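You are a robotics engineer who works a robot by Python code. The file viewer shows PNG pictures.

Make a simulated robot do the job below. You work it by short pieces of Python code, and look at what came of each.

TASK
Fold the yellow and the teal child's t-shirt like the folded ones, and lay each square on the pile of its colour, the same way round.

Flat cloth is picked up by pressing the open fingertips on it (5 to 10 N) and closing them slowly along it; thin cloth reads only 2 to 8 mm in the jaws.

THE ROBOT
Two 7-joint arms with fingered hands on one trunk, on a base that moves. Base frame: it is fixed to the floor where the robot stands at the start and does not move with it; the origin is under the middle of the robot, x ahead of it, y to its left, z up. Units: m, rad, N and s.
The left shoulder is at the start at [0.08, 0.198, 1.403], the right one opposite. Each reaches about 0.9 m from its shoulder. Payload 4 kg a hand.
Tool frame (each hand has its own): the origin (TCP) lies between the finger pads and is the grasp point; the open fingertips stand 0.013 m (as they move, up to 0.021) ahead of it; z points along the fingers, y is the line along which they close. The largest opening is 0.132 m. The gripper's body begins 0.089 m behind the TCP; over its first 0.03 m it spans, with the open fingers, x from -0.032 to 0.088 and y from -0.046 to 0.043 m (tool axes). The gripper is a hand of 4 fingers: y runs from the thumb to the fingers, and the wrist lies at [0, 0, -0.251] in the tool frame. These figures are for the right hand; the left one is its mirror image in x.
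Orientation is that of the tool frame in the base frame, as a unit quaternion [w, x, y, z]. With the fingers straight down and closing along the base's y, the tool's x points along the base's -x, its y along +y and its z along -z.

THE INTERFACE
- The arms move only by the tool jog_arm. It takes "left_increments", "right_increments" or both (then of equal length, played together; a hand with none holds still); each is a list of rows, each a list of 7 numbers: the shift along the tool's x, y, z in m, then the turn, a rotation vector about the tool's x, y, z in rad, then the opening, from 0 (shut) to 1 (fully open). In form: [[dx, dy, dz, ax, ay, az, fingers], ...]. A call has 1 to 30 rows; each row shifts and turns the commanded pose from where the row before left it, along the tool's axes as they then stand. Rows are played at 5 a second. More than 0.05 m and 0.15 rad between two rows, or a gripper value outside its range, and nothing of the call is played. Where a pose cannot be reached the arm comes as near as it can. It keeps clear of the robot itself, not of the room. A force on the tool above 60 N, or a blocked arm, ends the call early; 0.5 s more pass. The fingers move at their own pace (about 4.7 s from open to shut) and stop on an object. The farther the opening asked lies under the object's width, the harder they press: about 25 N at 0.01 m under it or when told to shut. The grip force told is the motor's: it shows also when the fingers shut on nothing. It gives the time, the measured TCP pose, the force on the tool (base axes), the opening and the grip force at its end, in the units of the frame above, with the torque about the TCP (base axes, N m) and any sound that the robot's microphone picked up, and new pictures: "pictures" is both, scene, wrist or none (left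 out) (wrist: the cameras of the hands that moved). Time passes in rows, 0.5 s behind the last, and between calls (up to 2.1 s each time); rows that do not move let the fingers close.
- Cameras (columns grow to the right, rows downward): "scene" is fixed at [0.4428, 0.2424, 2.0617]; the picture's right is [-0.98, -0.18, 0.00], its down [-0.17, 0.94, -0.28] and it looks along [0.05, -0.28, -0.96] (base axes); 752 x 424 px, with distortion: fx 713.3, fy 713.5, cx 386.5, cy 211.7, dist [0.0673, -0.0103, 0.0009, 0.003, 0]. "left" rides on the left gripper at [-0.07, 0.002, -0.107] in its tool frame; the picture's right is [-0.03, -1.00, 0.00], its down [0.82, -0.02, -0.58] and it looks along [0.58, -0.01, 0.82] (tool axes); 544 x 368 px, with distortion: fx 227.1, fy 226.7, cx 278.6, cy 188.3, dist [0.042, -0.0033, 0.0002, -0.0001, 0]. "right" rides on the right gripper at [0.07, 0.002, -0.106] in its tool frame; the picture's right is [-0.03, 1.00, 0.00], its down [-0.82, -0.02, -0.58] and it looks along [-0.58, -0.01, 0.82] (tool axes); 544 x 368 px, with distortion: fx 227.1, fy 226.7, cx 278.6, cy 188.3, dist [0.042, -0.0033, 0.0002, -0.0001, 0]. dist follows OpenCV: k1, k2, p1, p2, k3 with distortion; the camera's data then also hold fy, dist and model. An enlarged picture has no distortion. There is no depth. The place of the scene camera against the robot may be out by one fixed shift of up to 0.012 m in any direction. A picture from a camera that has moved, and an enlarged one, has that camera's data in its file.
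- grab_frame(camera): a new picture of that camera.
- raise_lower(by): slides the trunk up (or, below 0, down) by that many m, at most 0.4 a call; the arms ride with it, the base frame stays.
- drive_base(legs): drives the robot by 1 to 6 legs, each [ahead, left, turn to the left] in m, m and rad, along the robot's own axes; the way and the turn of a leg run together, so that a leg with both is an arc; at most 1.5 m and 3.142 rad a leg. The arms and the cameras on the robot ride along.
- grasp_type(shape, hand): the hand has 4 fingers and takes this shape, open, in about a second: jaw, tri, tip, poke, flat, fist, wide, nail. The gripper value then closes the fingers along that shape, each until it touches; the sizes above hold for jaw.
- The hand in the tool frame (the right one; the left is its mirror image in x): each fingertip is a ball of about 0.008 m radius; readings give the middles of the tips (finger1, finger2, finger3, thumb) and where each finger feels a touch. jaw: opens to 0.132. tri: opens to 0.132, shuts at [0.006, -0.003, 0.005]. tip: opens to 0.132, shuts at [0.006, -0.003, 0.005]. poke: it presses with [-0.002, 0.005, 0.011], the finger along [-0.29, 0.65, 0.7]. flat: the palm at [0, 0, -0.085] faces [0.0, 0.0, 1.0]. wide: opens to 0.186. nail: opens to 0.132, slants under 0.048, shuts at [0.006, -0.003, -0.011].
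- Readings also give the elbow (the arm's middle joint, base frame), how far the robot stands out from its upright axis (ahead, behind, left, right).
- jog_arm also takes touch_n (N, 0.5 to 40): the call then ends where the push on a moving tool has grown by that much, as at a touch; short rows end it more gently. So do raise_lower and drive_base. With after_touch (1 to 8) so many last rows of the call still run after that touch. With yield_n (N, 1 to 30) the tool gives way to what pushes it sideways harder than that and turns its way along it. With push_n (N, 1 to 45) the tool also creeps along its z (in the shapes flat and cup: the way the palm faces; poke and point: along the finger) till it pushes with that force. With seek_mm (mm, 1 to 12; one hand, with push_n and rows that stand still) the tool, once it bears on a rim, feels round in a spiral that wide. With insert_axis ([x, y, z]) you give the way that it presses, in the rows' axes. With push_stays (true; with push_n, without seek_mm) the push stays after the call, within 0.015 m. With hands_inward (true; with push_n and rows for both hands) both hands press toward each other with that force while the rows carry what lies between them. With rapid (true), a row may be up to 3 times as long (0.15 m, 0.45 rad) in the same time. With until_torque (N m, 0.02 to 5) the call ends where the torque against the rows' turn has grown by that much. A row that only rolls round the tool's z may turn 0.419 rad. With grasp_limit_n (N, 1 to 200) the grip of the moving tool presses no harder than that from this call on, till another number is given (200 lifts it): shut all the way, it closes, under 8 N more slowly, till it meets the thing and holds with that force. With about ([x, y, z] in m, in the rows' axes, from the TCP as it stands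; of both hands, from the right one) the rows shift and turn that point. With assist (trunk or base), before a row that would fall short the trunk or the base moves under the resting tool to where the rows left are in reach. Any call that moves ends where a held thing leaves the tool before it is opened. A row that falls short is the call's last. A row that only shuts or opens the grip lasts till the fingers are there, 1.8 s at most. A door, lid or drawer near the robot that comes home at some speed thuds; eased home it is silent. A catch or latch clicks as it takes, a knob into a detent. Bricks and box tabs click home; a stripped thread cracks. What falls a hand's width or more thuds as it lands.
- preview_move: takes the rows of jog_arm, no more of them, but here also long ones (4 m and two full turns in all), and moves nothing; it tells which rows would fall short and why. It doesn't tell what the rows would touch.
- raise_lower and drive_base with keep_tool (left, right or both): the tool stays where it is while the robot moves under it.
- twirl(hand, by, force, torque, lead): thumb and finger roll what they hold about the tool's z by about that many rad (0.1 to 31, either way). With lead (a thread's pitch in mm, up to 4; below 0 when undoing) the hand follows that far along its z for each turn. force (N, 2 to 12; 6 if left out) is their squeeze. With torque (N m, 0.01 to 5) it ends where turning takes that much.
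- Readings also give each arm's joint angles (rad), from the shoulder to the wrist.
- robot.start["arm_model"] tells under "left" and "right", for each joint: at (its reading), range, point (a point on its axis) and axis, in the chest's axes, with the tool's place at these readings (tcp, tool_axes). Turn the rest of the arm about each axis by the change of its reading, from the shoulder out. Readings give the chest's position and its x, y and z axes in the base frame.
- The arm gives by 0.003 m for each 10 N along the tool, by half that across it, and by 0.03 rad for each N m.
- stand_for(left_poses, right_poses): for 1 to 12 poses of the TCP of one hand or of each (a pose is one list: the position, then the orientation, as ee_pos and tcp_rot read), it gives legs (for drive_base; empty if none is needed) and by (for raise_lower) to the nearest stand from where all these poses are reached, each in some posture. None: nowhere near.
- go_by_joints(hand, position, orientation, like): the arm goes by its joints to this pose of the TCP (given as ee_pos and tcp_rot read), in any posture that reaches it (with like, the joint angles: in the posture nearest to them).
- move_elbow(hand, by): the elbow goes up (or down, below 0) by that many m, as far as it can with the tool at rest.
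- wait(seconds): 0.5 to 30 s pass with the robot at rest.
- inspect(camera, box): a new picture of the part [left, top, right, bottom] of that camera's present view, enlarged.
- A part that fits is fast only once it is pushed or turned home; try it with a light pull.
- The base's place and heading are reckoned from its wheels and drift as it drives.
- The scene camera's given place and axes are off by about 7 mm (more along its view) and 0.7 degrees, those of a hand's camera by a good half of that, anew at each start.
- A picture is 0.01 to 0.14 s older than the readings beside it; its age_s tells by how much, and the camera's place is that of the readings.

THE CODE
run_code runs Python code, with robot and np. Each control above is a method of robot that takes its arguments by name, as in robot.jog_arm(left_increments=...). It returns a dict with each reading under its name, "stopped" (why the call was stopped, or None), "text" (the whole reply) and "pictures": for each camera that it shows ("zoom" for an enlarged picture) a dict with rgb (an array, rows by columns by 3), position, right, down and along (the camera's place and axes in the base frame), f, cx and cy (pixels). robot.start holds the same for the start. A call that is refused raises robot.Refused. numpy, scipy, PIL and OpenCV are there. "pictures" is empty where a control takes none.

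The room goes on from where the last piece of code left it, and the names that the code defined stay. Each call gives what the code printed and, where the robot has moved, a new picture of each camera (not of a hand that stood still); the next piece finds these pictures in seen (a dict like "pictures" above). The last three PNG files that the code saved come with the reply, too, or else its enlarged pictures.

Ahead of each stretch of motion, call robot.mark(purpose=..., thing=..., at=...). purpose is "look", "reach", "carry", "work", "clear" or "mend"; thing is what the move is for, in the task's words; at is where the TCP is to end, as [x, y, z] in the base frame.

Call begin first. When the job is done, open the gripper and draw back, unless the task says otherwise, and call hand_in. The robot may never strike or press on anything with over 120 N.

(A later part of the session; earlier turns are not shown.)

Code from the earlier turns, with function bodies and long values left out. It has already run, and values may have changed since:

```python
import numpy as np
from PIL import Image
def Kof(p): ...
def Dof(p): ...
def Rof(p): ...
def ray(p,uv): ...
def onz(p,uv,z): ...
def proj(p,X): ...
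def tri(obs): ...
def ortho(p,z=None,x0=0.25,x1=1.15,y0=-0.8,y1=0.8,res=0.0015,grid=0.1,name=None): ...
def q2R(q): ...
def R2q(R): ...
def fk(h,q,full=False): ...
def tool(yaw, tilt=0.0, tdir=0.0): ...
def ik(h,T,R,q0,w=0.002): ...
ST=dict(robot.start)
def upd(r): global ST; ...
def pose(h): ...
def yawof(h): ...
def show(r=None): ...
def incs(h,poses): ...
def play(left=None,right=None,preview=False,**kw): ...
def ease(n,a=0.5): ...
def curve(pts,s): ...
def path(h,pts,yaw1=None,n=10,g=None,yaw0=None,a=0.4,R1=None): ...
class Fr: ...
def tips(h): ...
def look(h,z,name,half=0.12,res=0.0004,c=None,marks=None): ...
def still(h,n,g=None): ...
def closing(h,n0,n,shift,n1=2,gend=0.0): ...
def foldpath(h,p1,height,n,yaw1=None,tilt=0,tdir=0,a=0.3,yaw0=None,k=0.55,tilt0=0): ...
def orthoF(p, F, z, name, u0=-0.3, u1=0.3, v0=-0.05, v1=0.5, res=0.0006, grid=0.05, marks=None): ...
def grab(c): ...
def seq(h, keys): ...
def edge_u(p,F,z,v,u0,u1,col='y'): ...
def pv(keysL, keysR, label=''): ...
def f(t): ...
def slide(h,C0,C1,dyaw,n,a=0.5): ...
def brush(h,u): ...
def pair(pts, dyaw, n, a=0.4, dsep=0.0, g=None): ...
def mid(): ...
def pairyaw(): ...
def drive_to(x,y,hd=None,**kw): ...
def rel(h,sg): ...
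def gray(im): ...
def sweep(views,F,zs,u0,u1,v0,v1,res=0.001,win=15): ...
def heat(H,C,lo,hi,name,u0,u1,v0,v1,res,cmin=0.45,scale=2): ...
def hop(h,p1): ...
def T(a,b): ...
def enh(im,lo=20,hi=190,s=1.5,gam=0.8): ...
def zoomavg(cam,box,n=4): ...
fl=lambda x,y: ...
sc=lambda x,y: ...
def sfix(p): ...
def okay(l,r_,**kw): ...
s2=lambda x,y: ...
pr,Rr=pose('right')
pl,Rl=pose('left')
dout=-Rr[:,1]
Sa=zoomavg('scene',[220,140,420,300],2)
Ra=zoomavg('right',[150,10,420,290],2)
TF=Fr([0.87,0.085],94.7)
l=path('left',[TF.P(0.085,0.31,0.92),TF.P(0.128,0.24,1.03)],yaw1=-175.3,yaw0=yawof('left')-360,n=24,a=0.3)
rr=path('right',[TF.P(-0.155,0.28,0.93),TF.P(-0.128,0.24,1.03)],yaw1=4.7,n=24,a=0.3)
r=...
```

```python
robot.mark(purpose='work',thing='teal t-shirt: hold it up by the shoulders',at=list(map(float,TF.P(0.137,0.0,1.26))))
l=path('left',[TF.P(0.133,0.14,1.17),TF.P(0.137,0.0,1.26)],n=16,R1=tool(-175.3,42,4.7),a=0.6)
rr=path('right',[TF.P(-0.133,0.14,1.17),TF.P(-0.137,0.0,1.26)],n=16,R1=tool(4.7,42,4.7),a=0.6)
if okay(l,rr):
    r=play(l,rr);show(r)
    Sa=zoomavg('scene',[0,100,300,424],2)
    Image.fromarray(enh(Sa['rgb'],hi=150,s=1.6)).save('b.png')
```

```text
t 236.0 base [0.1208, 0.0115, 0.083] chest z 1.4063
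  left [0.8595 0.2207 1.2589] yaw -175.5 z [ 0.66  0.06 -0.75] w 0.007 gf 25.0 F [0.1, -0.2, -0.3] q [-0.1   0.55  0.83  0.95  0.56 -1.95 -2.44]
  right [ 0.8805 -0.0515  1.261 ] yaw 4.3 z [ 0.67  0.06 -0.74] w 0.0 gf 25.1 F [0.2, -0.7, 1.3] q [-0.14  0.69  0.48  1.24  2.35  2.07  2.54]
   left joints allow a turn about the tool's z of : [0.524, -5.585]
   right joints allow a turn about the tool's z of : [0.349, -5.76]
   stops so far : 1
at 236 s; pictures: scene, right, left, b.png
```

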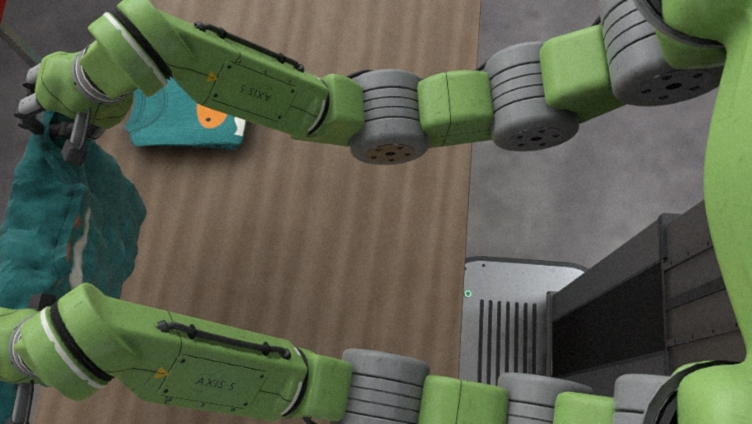

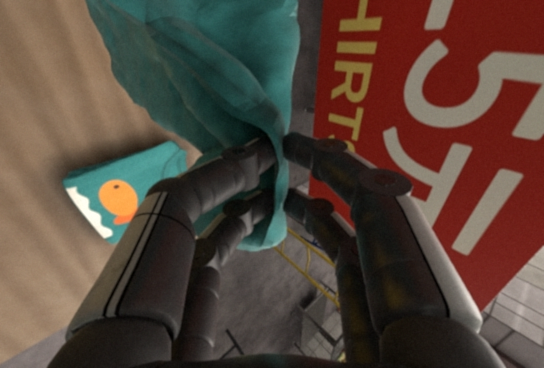

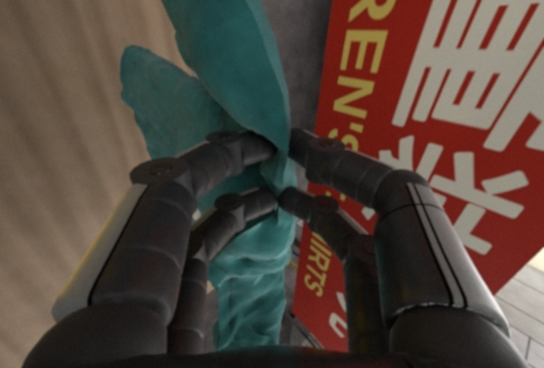

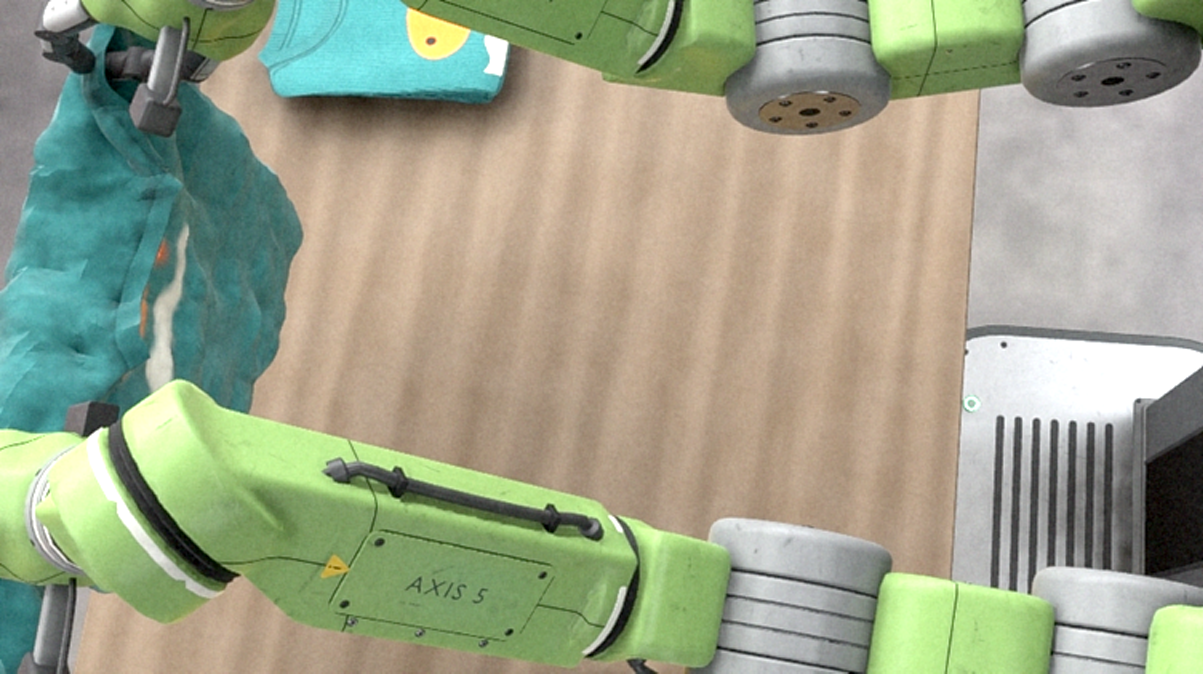

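```python
robot.mark(purpose='work',thing='teal t-shirt: lay it flat, face down',at=list(map(float,TF.P(0.139,0.385,0.825))))
l=path('left',[TF.P(0.138,0.02,1.195),TF.P(0.139,0.15,1.06),TF.P(0.14,0.335,0.895)],n=22,R1=tool(-175.3,36,4.7),a=0.3)
rr=path('right',[TF.P(-0.138,0.02,1.195),TF.P(-0.139,0.15,1.06),TF.P(-0.14,0.335,0.895)],n=22,R1=tool(4.7,36,4.7),a=0.3)
if okay(l,rr):
    r=play(l,rr);show(r)
    Sa=zoomavg('scene',[110,170,430,424],2)
    Image.fromarray(enh(Sa['rgb'],hi=150,s=1.7)).save('b.png')
```

```text
NOT OK: right hand would fall short: row 20, 21, 22 (row 20: joint 7 at its end (1 is at the shoulder); short by 0.005 m and 0.0 rad; another posture of the arm reaches the last pose; with assist the robot looks for a place from which the rows are in reach)
at 236 s; pictures: scene
```

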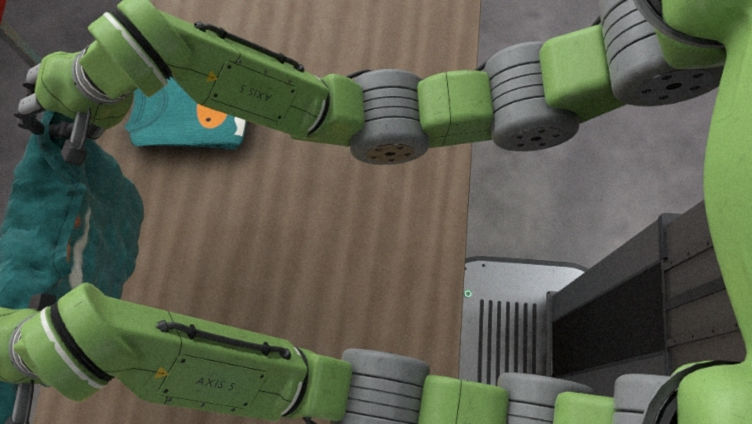

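```python
for ty,yl,yr in ((30,-183,28),(25,-180,30),(20,-178,32)):
    l=path('left',[TF.P(0.138,0.02,1.195),TF.P(0.139,0.15,1.06),TF.P(0.14,0.335,0.895)],n=22,R1=tool(yl,ty,4.7),a=0.3)
    rr=path('right',[TF.P(-0.138,0.02,1.195),TF.P(-0.139,0.15,1.06),TF.P(-0.14,0.335,0.895)],n=22,R1=tool(yr,ty,4.7),a=0.3)
    if okay(l,rr):
        print(ty,yl,yr)
        r=play(l,rr);show(r)
        Sa=zoomavg('scene',[110,170,430,424],2)
        Image.fromarray(enh(Sa['rgb'],hi=150,s=1.7)).save('b.png');break
```

```text
30 -183 28
t 242.6 base [0.1208, 0.0115, 0.083] chest z 1.4063
  left [0.5243 0.1969 0.8948] yaw 175.4 z [ 0.5   0.04 -0.86] w 0.007 gf 24.7 F [-0.2, -0.1, -0.1] q [-0.21 -0.72  0.64  1.78  0.28 -1.4  -2.66]
  right [ 0.5459 -0.0851  0.8954] yaw 31.4 z [ 0.5   0.04 -0.87] w 0.0 gf 25.3 F [1.1, 0.2, 1.0] q [-0.3  -0.49  0.24  2.02  2.54  1.52  2.6 ]
   left joints allow a turn about the tool's z of : [0.349, -5.585]
   right joints allow a turn about the tool's z of : [0.349, -5.585]
   stops so far : 1
at 243 s; pictures: scene, right, left, b.png
```

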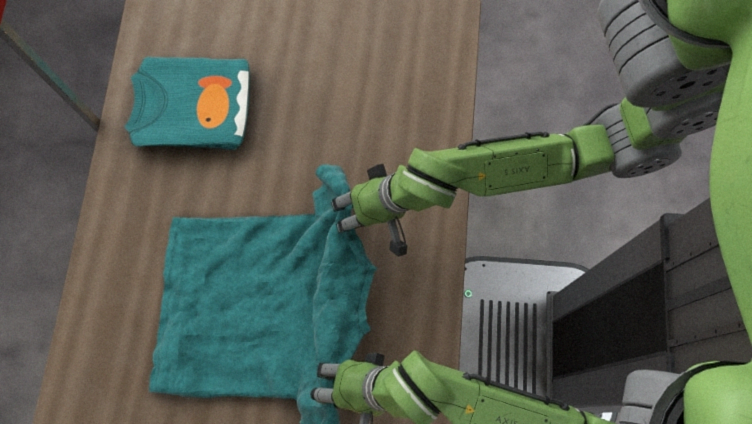

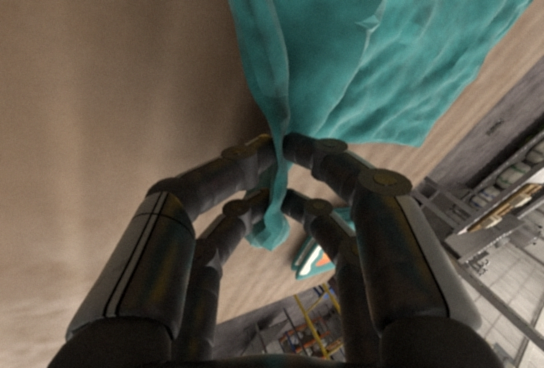

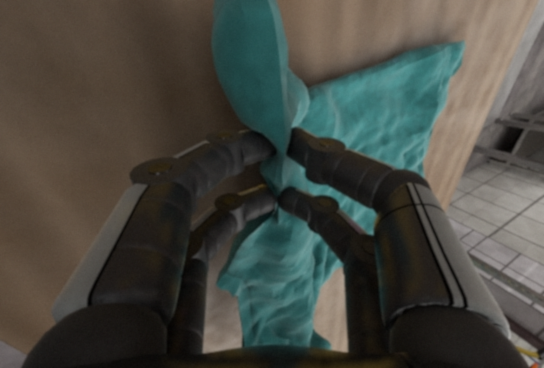

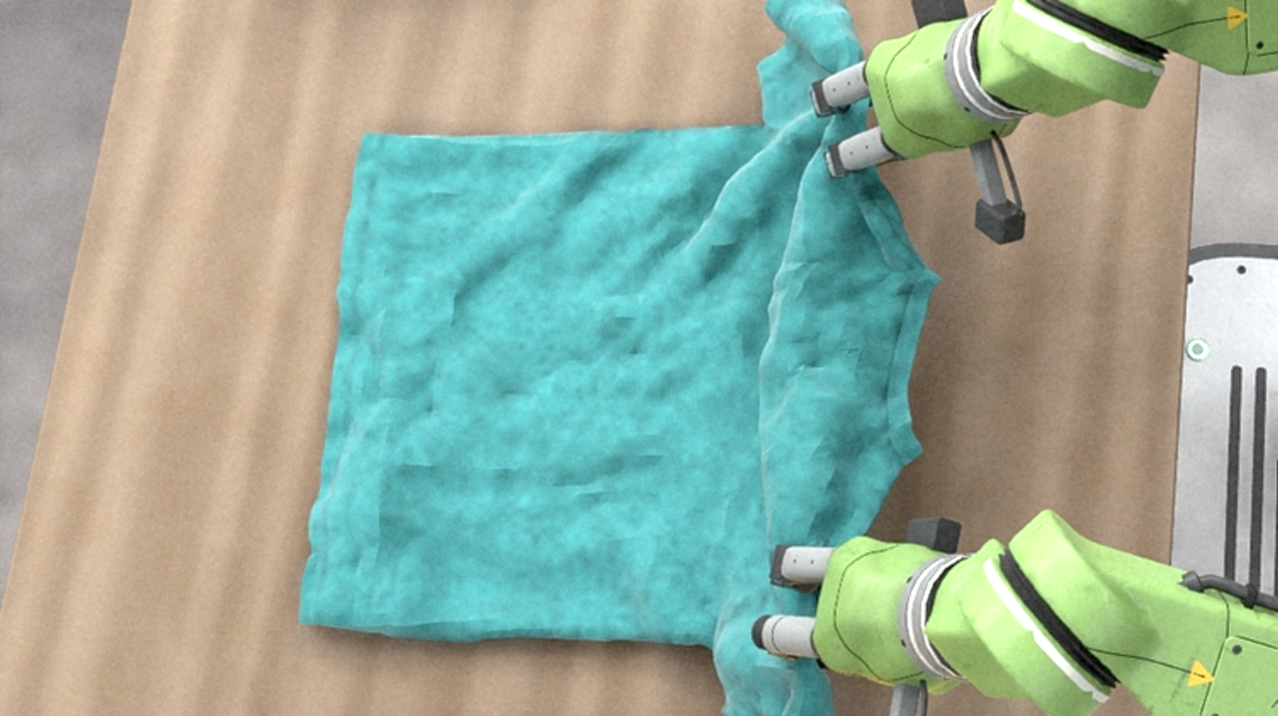

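```python
l=path('left',[TF.P(0.136,0.345,0.85),TF.P(0.138,0.372,0.829),TF.P(0.14,0.39,0.826)],n=10,R1=tool(-185,22,4.7),a=0.3)
rr=path('right',[TF.P(-0.136,0.345,0.85),TF.P(-0.138,0.372,0.829),TF.P(-0.14,0.39,0.826)],n=10,R1=tool(30,22,4.7),a=0.3)
if okay(l,rr):
    r=play(l,rr);show(r)
    Sa=zoomavg('scene',[110,150,430,424],2)
    Image.fromarray(enh(Sa['rgb'],hi=150,s=1.7)).save('b.png')
```

```text
t 246.2 base [0.1208, 0.0115, 0.083] chest z 1.4063
  left [0.4701 0.1919 0.8262] yaw 174.8 z [ 0.37  0.03 -0.93] w 0.007 gf 25.6 F [0.3, -0.2, 0.6] q [-0.24 -0.74  0.57  1.69  0.29 -1.36 -2.66]
  right [ 0.4929 -0.0858  0.8262] yaw 31.9 z [ 0.37  0.03 -0.93] w 0.0 gf 25.1 F [1.6, 0.2, 2.1] q [-0.35 -0.51  0.17  1.93  2.58  1.46  2.65]
   left joints allow a turn about the tool's z of : [0.349, -5.585]
   right joints allow a turn about the tool's z of : [0.349, -5.585]
   stops so far : 1
at 246 s; pictures: scene, right, left, b.png
```

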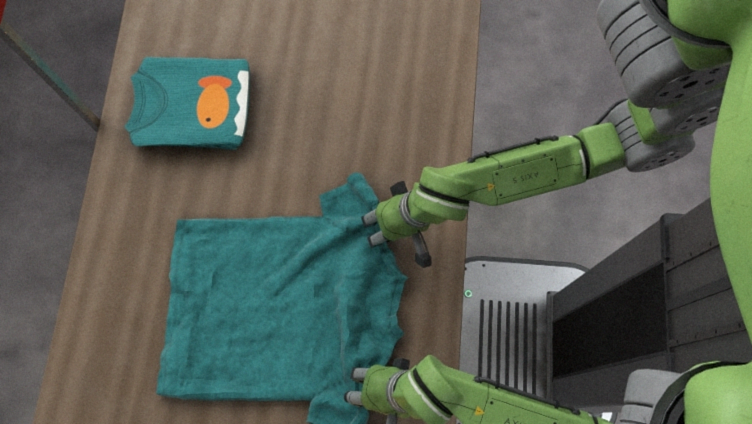

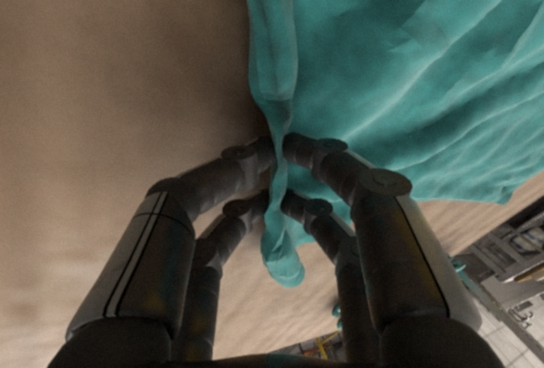

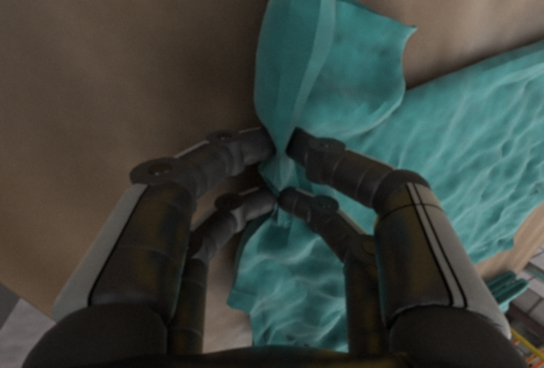

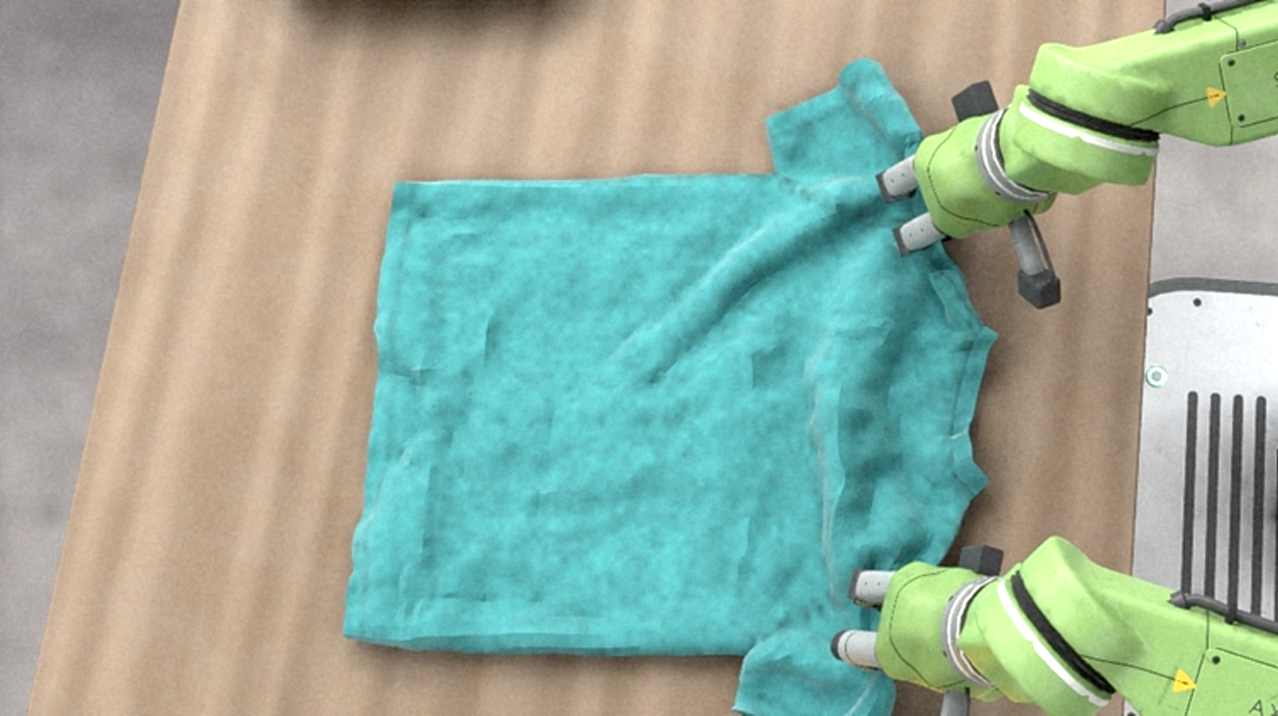

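```python
RL=tool(-185,18,4.7);RR_=tool(30,18,4.7)
l=seq('left',[(3,TF.P(0.153,0.39,0.824),RL,0),(4,TF.P(0.153,0.402,0.824),RL,0.3),(3,TF.P(0.153,0.425,0.828),RL,0.3),(5,TF.P(0.17,0.37,0.93),tool(-170,8,4.7),0.3)])
rr=seq('right',[(3,TF.P(-0.153,0.39,0.824),RR_,0),(4,TF.P(-0.153,0.402,0.824),RR_,0.3),(3,TF.P(-0.153,0.425,0.828),RR_,0.3),(5,TF.P(-0.17,0.37,0.93),tool(50,8,4.7),0.3)])
if okay(l,rr):
    r=play(l[:3],rr[:3]);show(r)
    robot.mark(purpose='clear',thing='teal t-shirt: let go of the shoulders',at=list(map(float,l[-1][0])))
    r=play(l[3:],rr[3:]);show(r)
    S9=sfix(zoomavg('scene',[110,150,430,424],2))
    orthoF(S9,TF,0.804,'a.png',u0=-0.32,u1=0.32,v0=-0.06,v1=0.52,res=0.0006)
    Image.fromarray(enh(np.array(Image.open('a.png')),hi=160,s=1.0)).save('a.png')
```

```text
t 249.4 base [0.1208, 0.0115, 0.083] chest z 1.4063
  left [0.4693 0.2058 0.8239] yaw 174.4 z [ 0.31  0.03 -0.95] w 0.007 gf 25.0 F [0.6, -0.3, 0.4] q [-0.16 -0.71  0.59  1.66  0.37 -1.46 -2.72]
  right [ 0.4944 -0.0995  0.8239] yaw 31.1 z [ 0.31  0.02 -0.95] w 0.0 gf 25.0 F [1.6, 0.4, 0.6] q [-0.27 -0.48  0.19  1.9   2.59  1.56  2.52]
   left joints allow a turn about the tool's z of : [0.175, -5.76]
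   right joints allow a turn about the tool's z of : [0.349, -5.585]
   stops so far : 1
t 252.4 base [0.1208, 0.0115, 0.083] chest z 1.4083
  left [0.4872 0.2242 0.9298] yaw -170.2 z [ 0.14  0.01 -0.99] w 0.0398 gf 0.0 F [0.0, 0.4, 0.4] q [-0.06 -0.67  0.89  1.66  0.75 -2.16 -2.24]
  right [ 0.5154 -0.1153  0.9297] yaw 50.2 z [ 0.14  0.01 -0.99] w 0.0398 gf 0.0 F [1.0, 0.1, 0.2] q [-0.14 -0.45  0.54  1.88  2.26  2.32  1.64]
   left joints allow a turn about the tool's z of : [0.873, -5.411]
   right joints allow a turn about the tool's z of : [1.396, -4.887]
   stops so far : 1
at 252 s; pictures: scene, right, left, a.png
```

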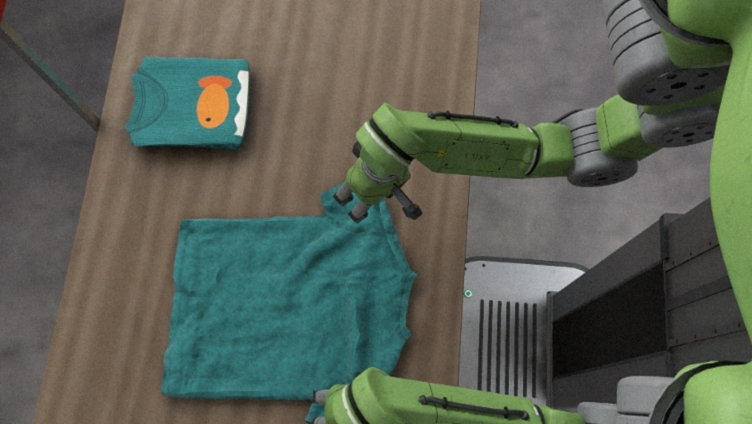

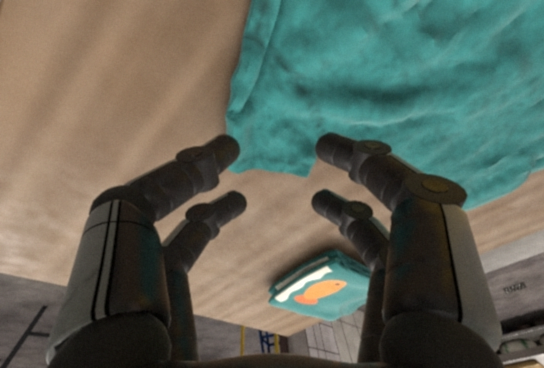

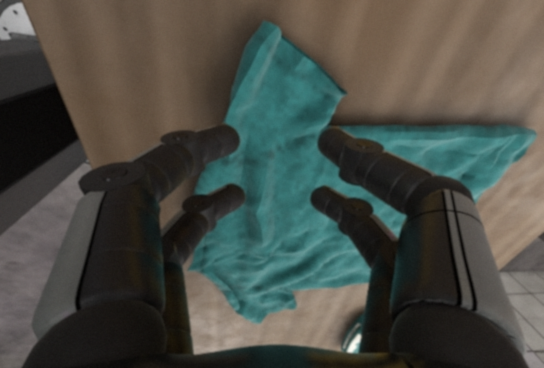

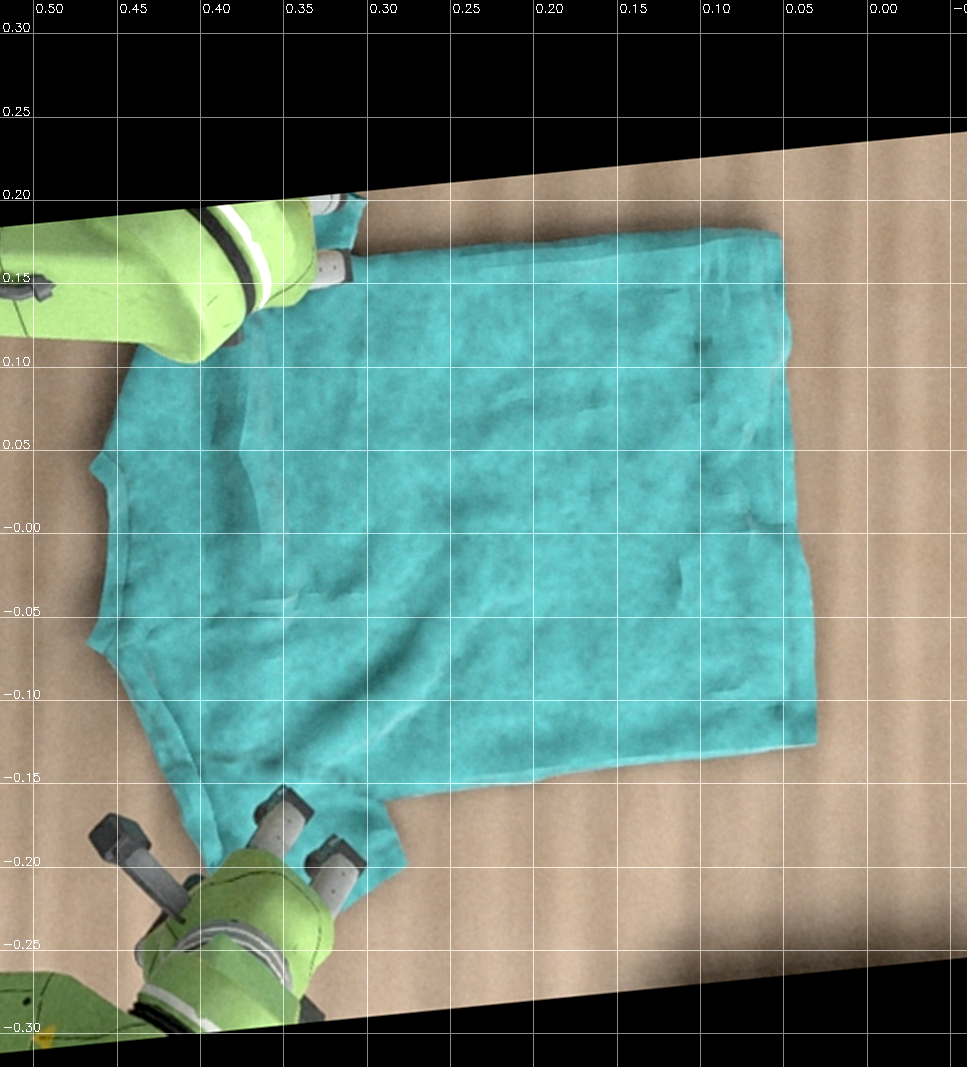

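```python
T2=Fr(TF.P(0.026,0.04,0)[:2],100.1)
def basefr():
    x,y,h=ST['robot x, y, heading'];return Fr([x,y],np.degrees(h))
B0=basefr()
robot.mark(purpose='reach',thing='teal t-shirt: left sleeve and left hem corner',at=list(map(float,T2.P(0.21,0.32,0.9))))
l=path('left',[B0.P(0.29,0.20,1.005)],n=13,R1=tool(-85.3),g=0.29);rr=path('right',[B0.P(0.54,0.11,1.005)],n=13,R1=tool(94.7),g=0.25)
if okay(l,rr):
    r=play(l,rr);show(r)
    r=drive_to(0.255,0.006,np.radians(10.1));show(r)
    r=upd(robot.raise_lower(by=float(1.30-ST['chest position'][2])));show(r)
    La=grab('left');Ra=grab('right')
    orthoF(La,T2,0.804,'a.png',u0=0.0,u1=0.33,v0=-0.05,v1=0.46,res=0.0005,marks=tips('left'))
    orthoF(Ra,T2,0.804,'b.png',u0=-0.05,u1=0.3,v0=-0.1,v1=0.2,res=0.0005,marks=tips('right'))
```

```text
t 256.1 base [0.1208, 0.0115, 0.083] chest z 1.4024
  left [0.3934 0.2348 1.0043] yaw -85.3 z [ 0.  0. -1.] w 0.0394 gf 0.1 F [0.5, 1.2, 0.2] q [ 0.   -1.13  1.32  1.78  1.04 -2.57 -0.54]
  right [0.6497 0.1659 1.0042] yaw 94.5 z [-0.  0. -1.] w 0.0316 gf 0.1 F [0.0, -0.2, -1.0] q [-0.59  0.56  0.44  0.87  2.25  2.38  1.26]
   left joints allow a turn about the tool's z of : [2.618, -3.491]
   right joints allow a turn about the tool's z of : [1.745, -4.538]
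   stops so far : 1
t 258.1 base [0.2507, 0.0104, 0.17] chest z 1.4024
  left [0.5065 0.2584 1.004 ] yaw -80.2 z [ 0.  0. -1.] w 0.0394 gf 0.1 F [0.4, -0.2, 1.0] q [ 0.   -1.13  1.32  1.78  1.04 -2.57 -0.54]
  right [0.7682 0.2128 1.0036] yaw 99.5 z [-0.  0. -1.] w 0.0316 gf 0.0 F [0.6, 0.2, 0.1] q [-0.59  0.56  0.44  0.87  2.25  2.38  1.26]
   stops so far : 1
t 259.9 base [0.2504, 0.0105, 0.17] chest z 1.3018
  left [0.5042 0.2584 0.9027] yaw -80.2 z [ 0.  0. -1.] w 0.0394 gf 0.0 F [-1.2, 0.0, 1.8] q [ 0.01 -1.12  1.3   1.78  1.04 -2.58 -0.53]
  right [0.766  0.2124 0.9027] yaw 99.6 z [-0.  0. -1.] w 0.0316 gf 0.2 F [1.0, 0.1, 0.1] q [-0.59  0.57  0.42  0.88  2.25  2.38  1.26]
   stops so far : 1
at 260 s; pictures: scene, right, left, a.png, b.png
```

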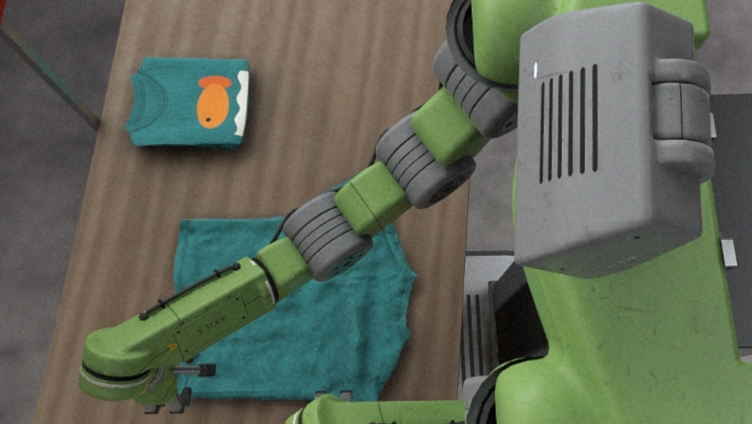

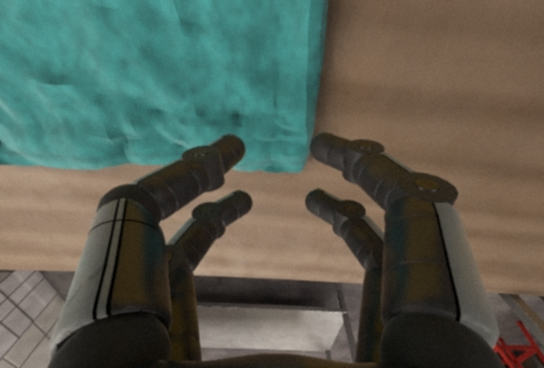

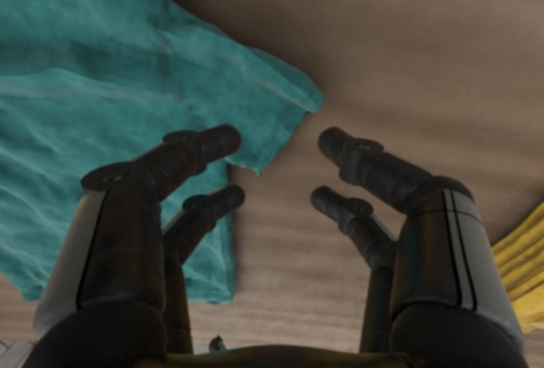

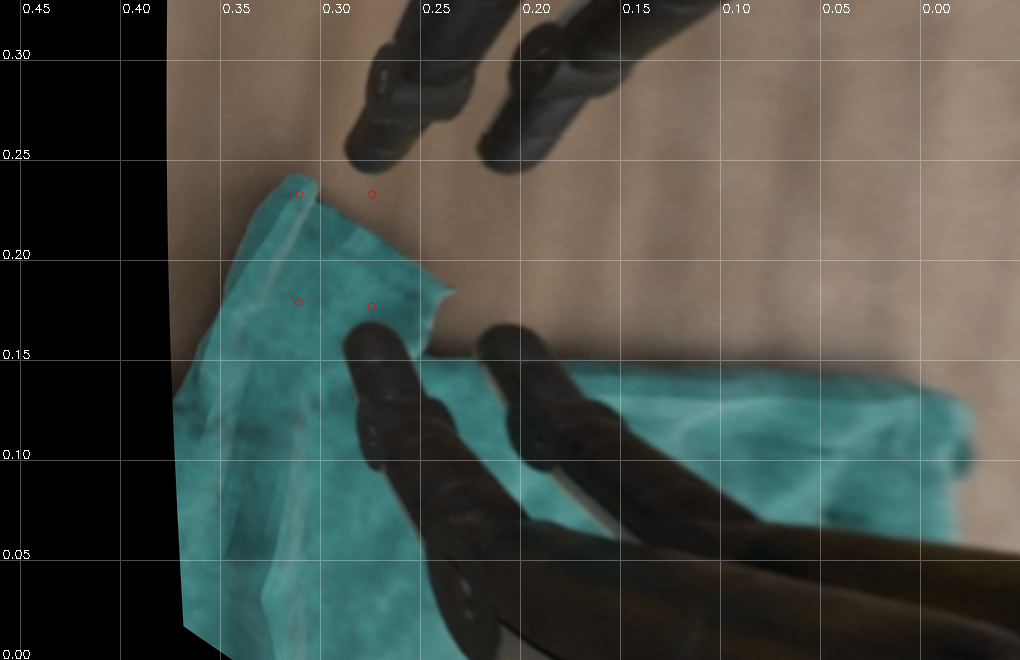

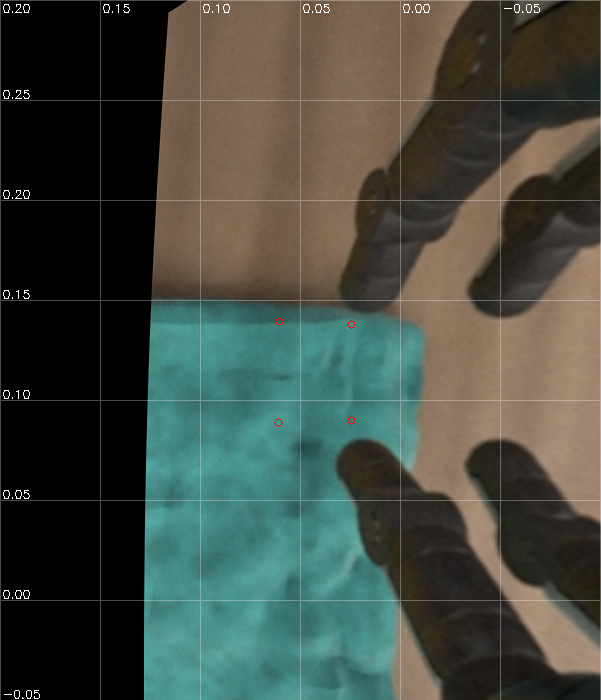

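```python
T2=Fr(T2.o-0.013*T2.u,100.1);U2=np.r_[T2.u,0];V2=np.r_[T2.v,0]
pl=T2.P(0.213,0.304,0.818);pr=T2.P(0.134,0.025,0.818)
robot.mark(purpose='reach',thing='teal t-shirt: pinch left sleeve and left hem corner',at=list(map(float,pl)))
l=path('left',[pl+[0,0,0.035],pl],yaw1=-79.9,n=7,a=0.8);rr=path('right',[pr+[0,0,0.035],pr],yaw1=100.1,n=7,a=0.8)
if okay(l,rr):
    r=play(l,rr);show(r)
    r=play(closing('left',9,9,-U2*0.017),closing('right',9,9,-U2*0.015),push_n=7);show(r)
    print(ST['left_fingertips'],ST['right_fingertips'])
    r=robot.inspect(camera='left',box=[180,90,380,250]);r=robot.inspect(camera='right',box=[180,90,380,250])
```

```text
t 262.3 base [0.2504, 0.0105, 0.17] chest z 1.2977
  left [0.4939 0.2508 0.8172] yaw -79.7 z [ 0. -0. -1.] w 0.0394 gf 0.1 F [0.5, -0.4, 0.1] q [-0.02 -0.95  0.92  1.84  0.83 -2.28 -0.71]
  right [0.7832 0.2225 0.8181] yaw 100.0 z [-0. -0. -1.] w 0.0316 gf 0.0 F [-0.1, -0.4, 1.1] q [-0.58  0.74  0.17  0.69  2.51  1.95  1.51]
   left joints allow a turn about the tool's z of : [2.443, -3.84]
   right joints allow a turn about the tool's z of : [1.396, -4.538]
   stops so far : 1
t 266.6 base [0.2504, 0.0104, 0.17] chest z 1.2978
  left [0.4968 0.2346 0.812 ] yaw -79.8 z [-0.  0. -1.] w 0.014 gf 25.1 F [-0.7, 2.6, 6.7] q [-0.1  -0.94  0.92  1.82  0.81 -2.26 -0.65]
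  right [0.7858 0.2092 0.8134] yaw 99.9 z [-0.  0. -1.] w 0.0121 gf 25.7 F [0.8, 2.0, 7.3] q [-0.56  0.7   0.18  0.72  2.51  1.96  1.48]
   left_mean force : [-0.86, 2.52, 5.99]
   right_mean force : [0.81, 2.04, 7.55]
   left joints allow a turn about the tool's z of : [2.443, -3.665]
   right joints allow a turn about the tool's z of : [1.396, -4.538]
   stops so far : 1
[[-0.0177, 0.0051, 0.002], [0.0182, 0.0076, 0.0021], [0.0183, -0.01, 0.0023], [-0.0177, -0.0099, 0.0024]] [[0.0184, 0.008, 0.0016], [-0.0181, 0.0074, 0.0015], [-0.018, -0.009, 0.0012], [0.0184, -0.008, 0.0027]]
at 267 s; pictures: scene, right, left, 389_zoom.png, 390_zoom.png
```

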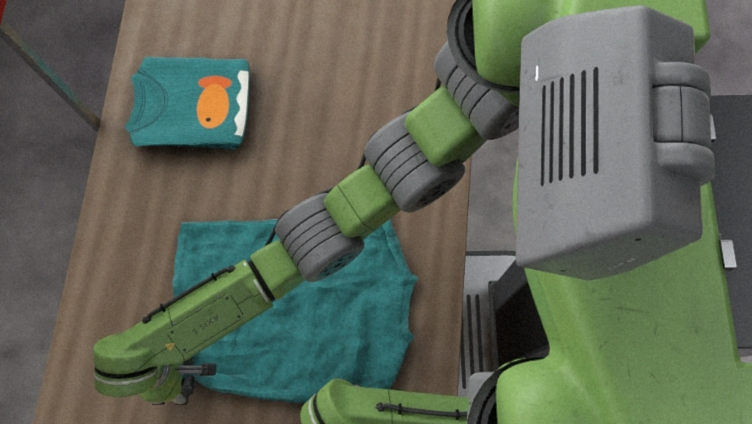

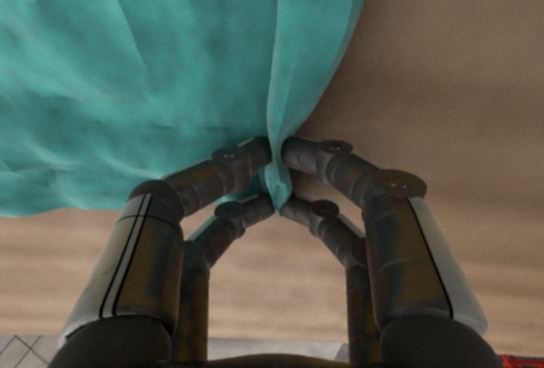

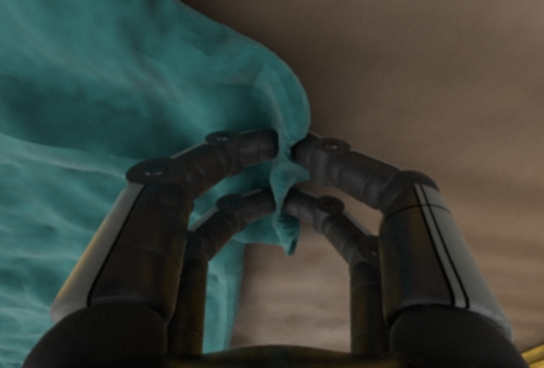

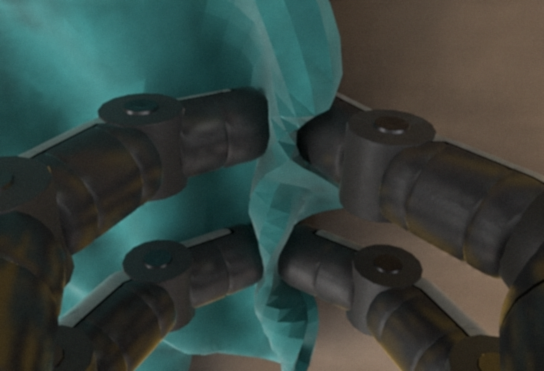

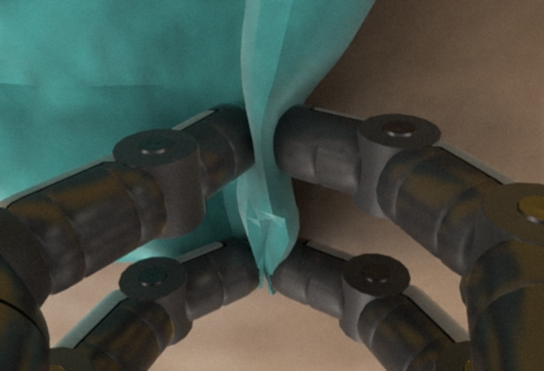

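```python
T2=Fr(T2.o+0.005*T2.u,100.1)
ul,vl=T2.inv(pose('left')[0]);ur,vr=T2.inv(pose('right')[0]);print(ul,vl,ur,vr)
pl=T2.P(0.176-ul,vl,0.838);pr=T2.P(0.174-ur,vr,0.833)
robot.mark(purpose='work',thing='teal t-shirt: fold the left side in',at=list(map(float,pl)))
l=foldpath('left',pl,0.09,14,yaw0=-79.9,tilt=16,tdir=-52);rr=foldpath('right',pr,0.034,14,yaw0=100,tilt=20,tdir=100.1)
if okay(l,rr):
    r=play(l,rr);show(r)
    Sx=sfix(grab('scene'))
    orthoF(Sx,T2,0.806,'a.png',u0=-0.3,u1=0.2,v0=-0.05,v1=0.5,res=0.0006)
    orthoF(grab('left'),T2,0.806,'b.png',u0=-0.2,u1=0.2,v0=-0.05,v1=0.45,res=0.0006)
    orthoF(grab('right'),T2,0.806,'c.png',u0=-0.2,u1=0.2,v0=-0.05,v1=0.2,res=0.0005)
```

```text
0.19107959428928462 0.3038060621052566 0.11539222967734968 0.023738957935380865
t 270.4 base [0.2504, 0.0105, 0.17] chest z 1.3005
  left [0.5331 0.0307 0.8359] yaw -81.1 z [ 0.17 -0.22 -0.96] w 0.0137 gf 25.1 F [0.4, 1.7, 0.7] q [-0.78 -0.78  0.88  1.79  0.73 -1.98 -0.12]
  right [0.7952 0.1524 0.8294] yaw 100.0 z [-0.06  0.33 -0.94] w 0.0117 gf 24.7 F [0.3, 1.0, 0.9] q [-0.32  0.37  0.34  1.06  2.79  2.03  1.25]
   left joints allow a turn about the tool's z of : [2.967, -3.142]
   right joints allow a turn about the tool's z of : [1.745, -4.189]
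   stops so far : 1
at 271 s; pictures: scene, right, left, a.png, b.png, c.png
```

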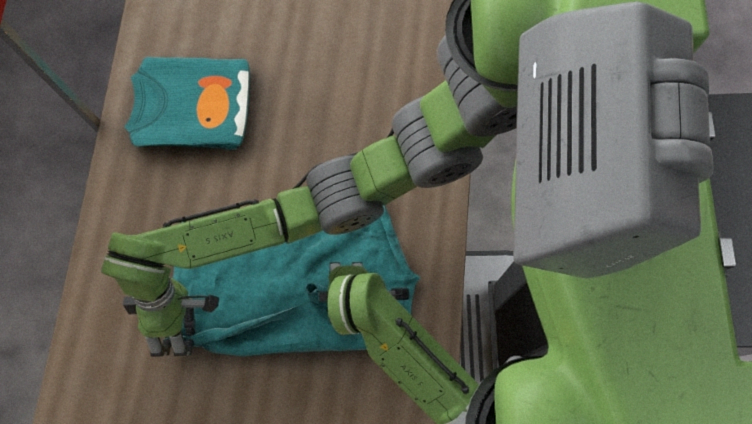

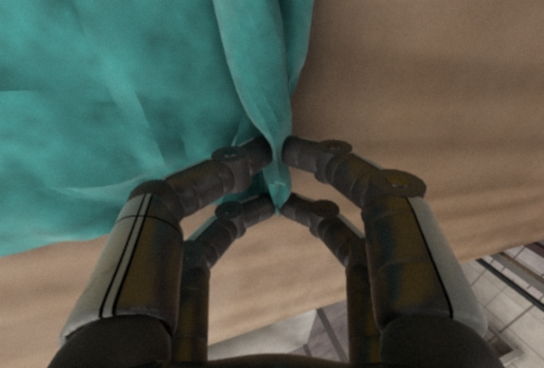

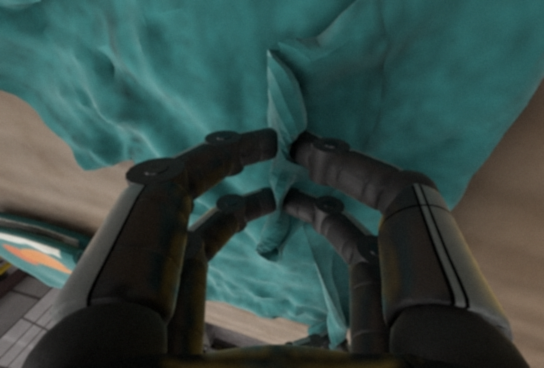

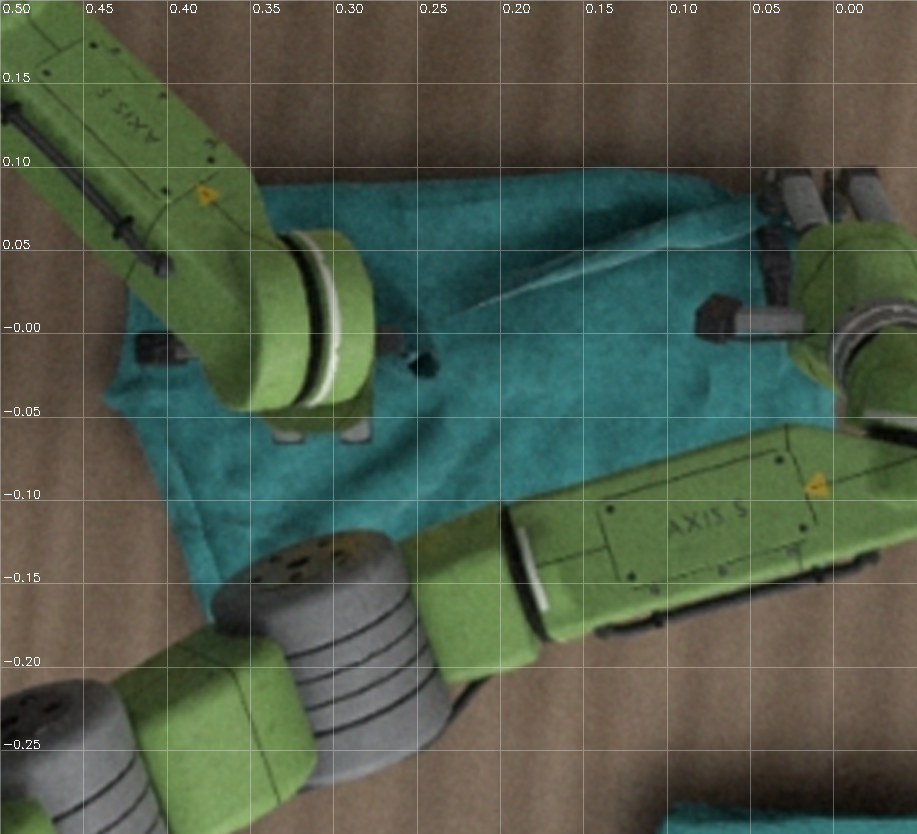

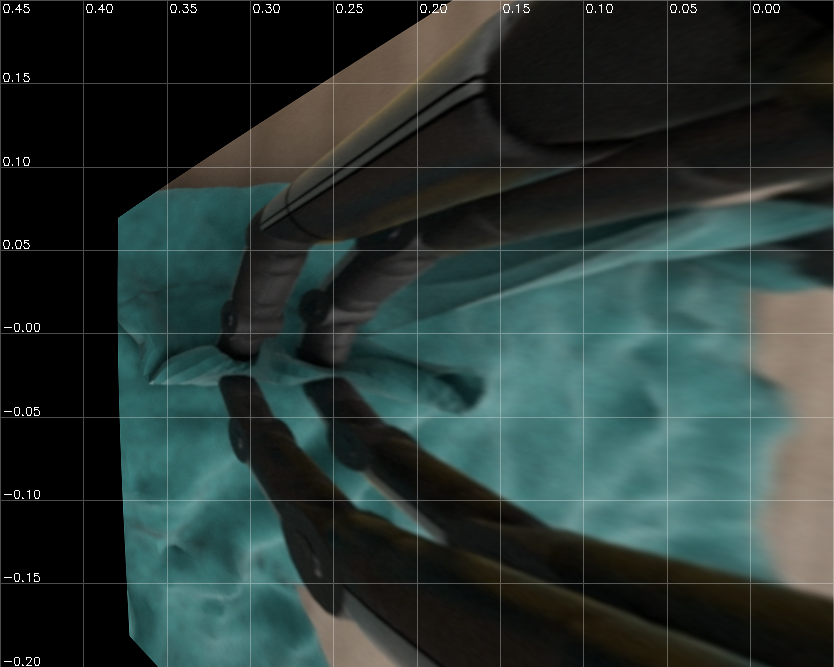

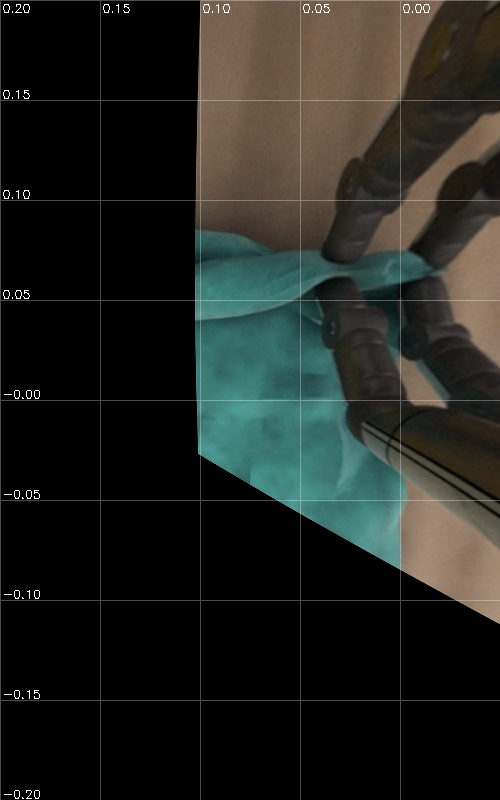

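```python
Ra=zoomavg('right',[170,20,390,240],2)
Image.fromarray(enh(Ra['rgb'],hi=150,s=2.0,gam=0.8)[::-1,::-1]).save('a.png')
Sa=zoomavg('scene',[130,270,330,380],2)
Image.fromarray(enh(Sa['rgb'],hi=130,s=1.8)).save('b.png')
```

```text
at 271 s; pictures: a.png, b.png
```

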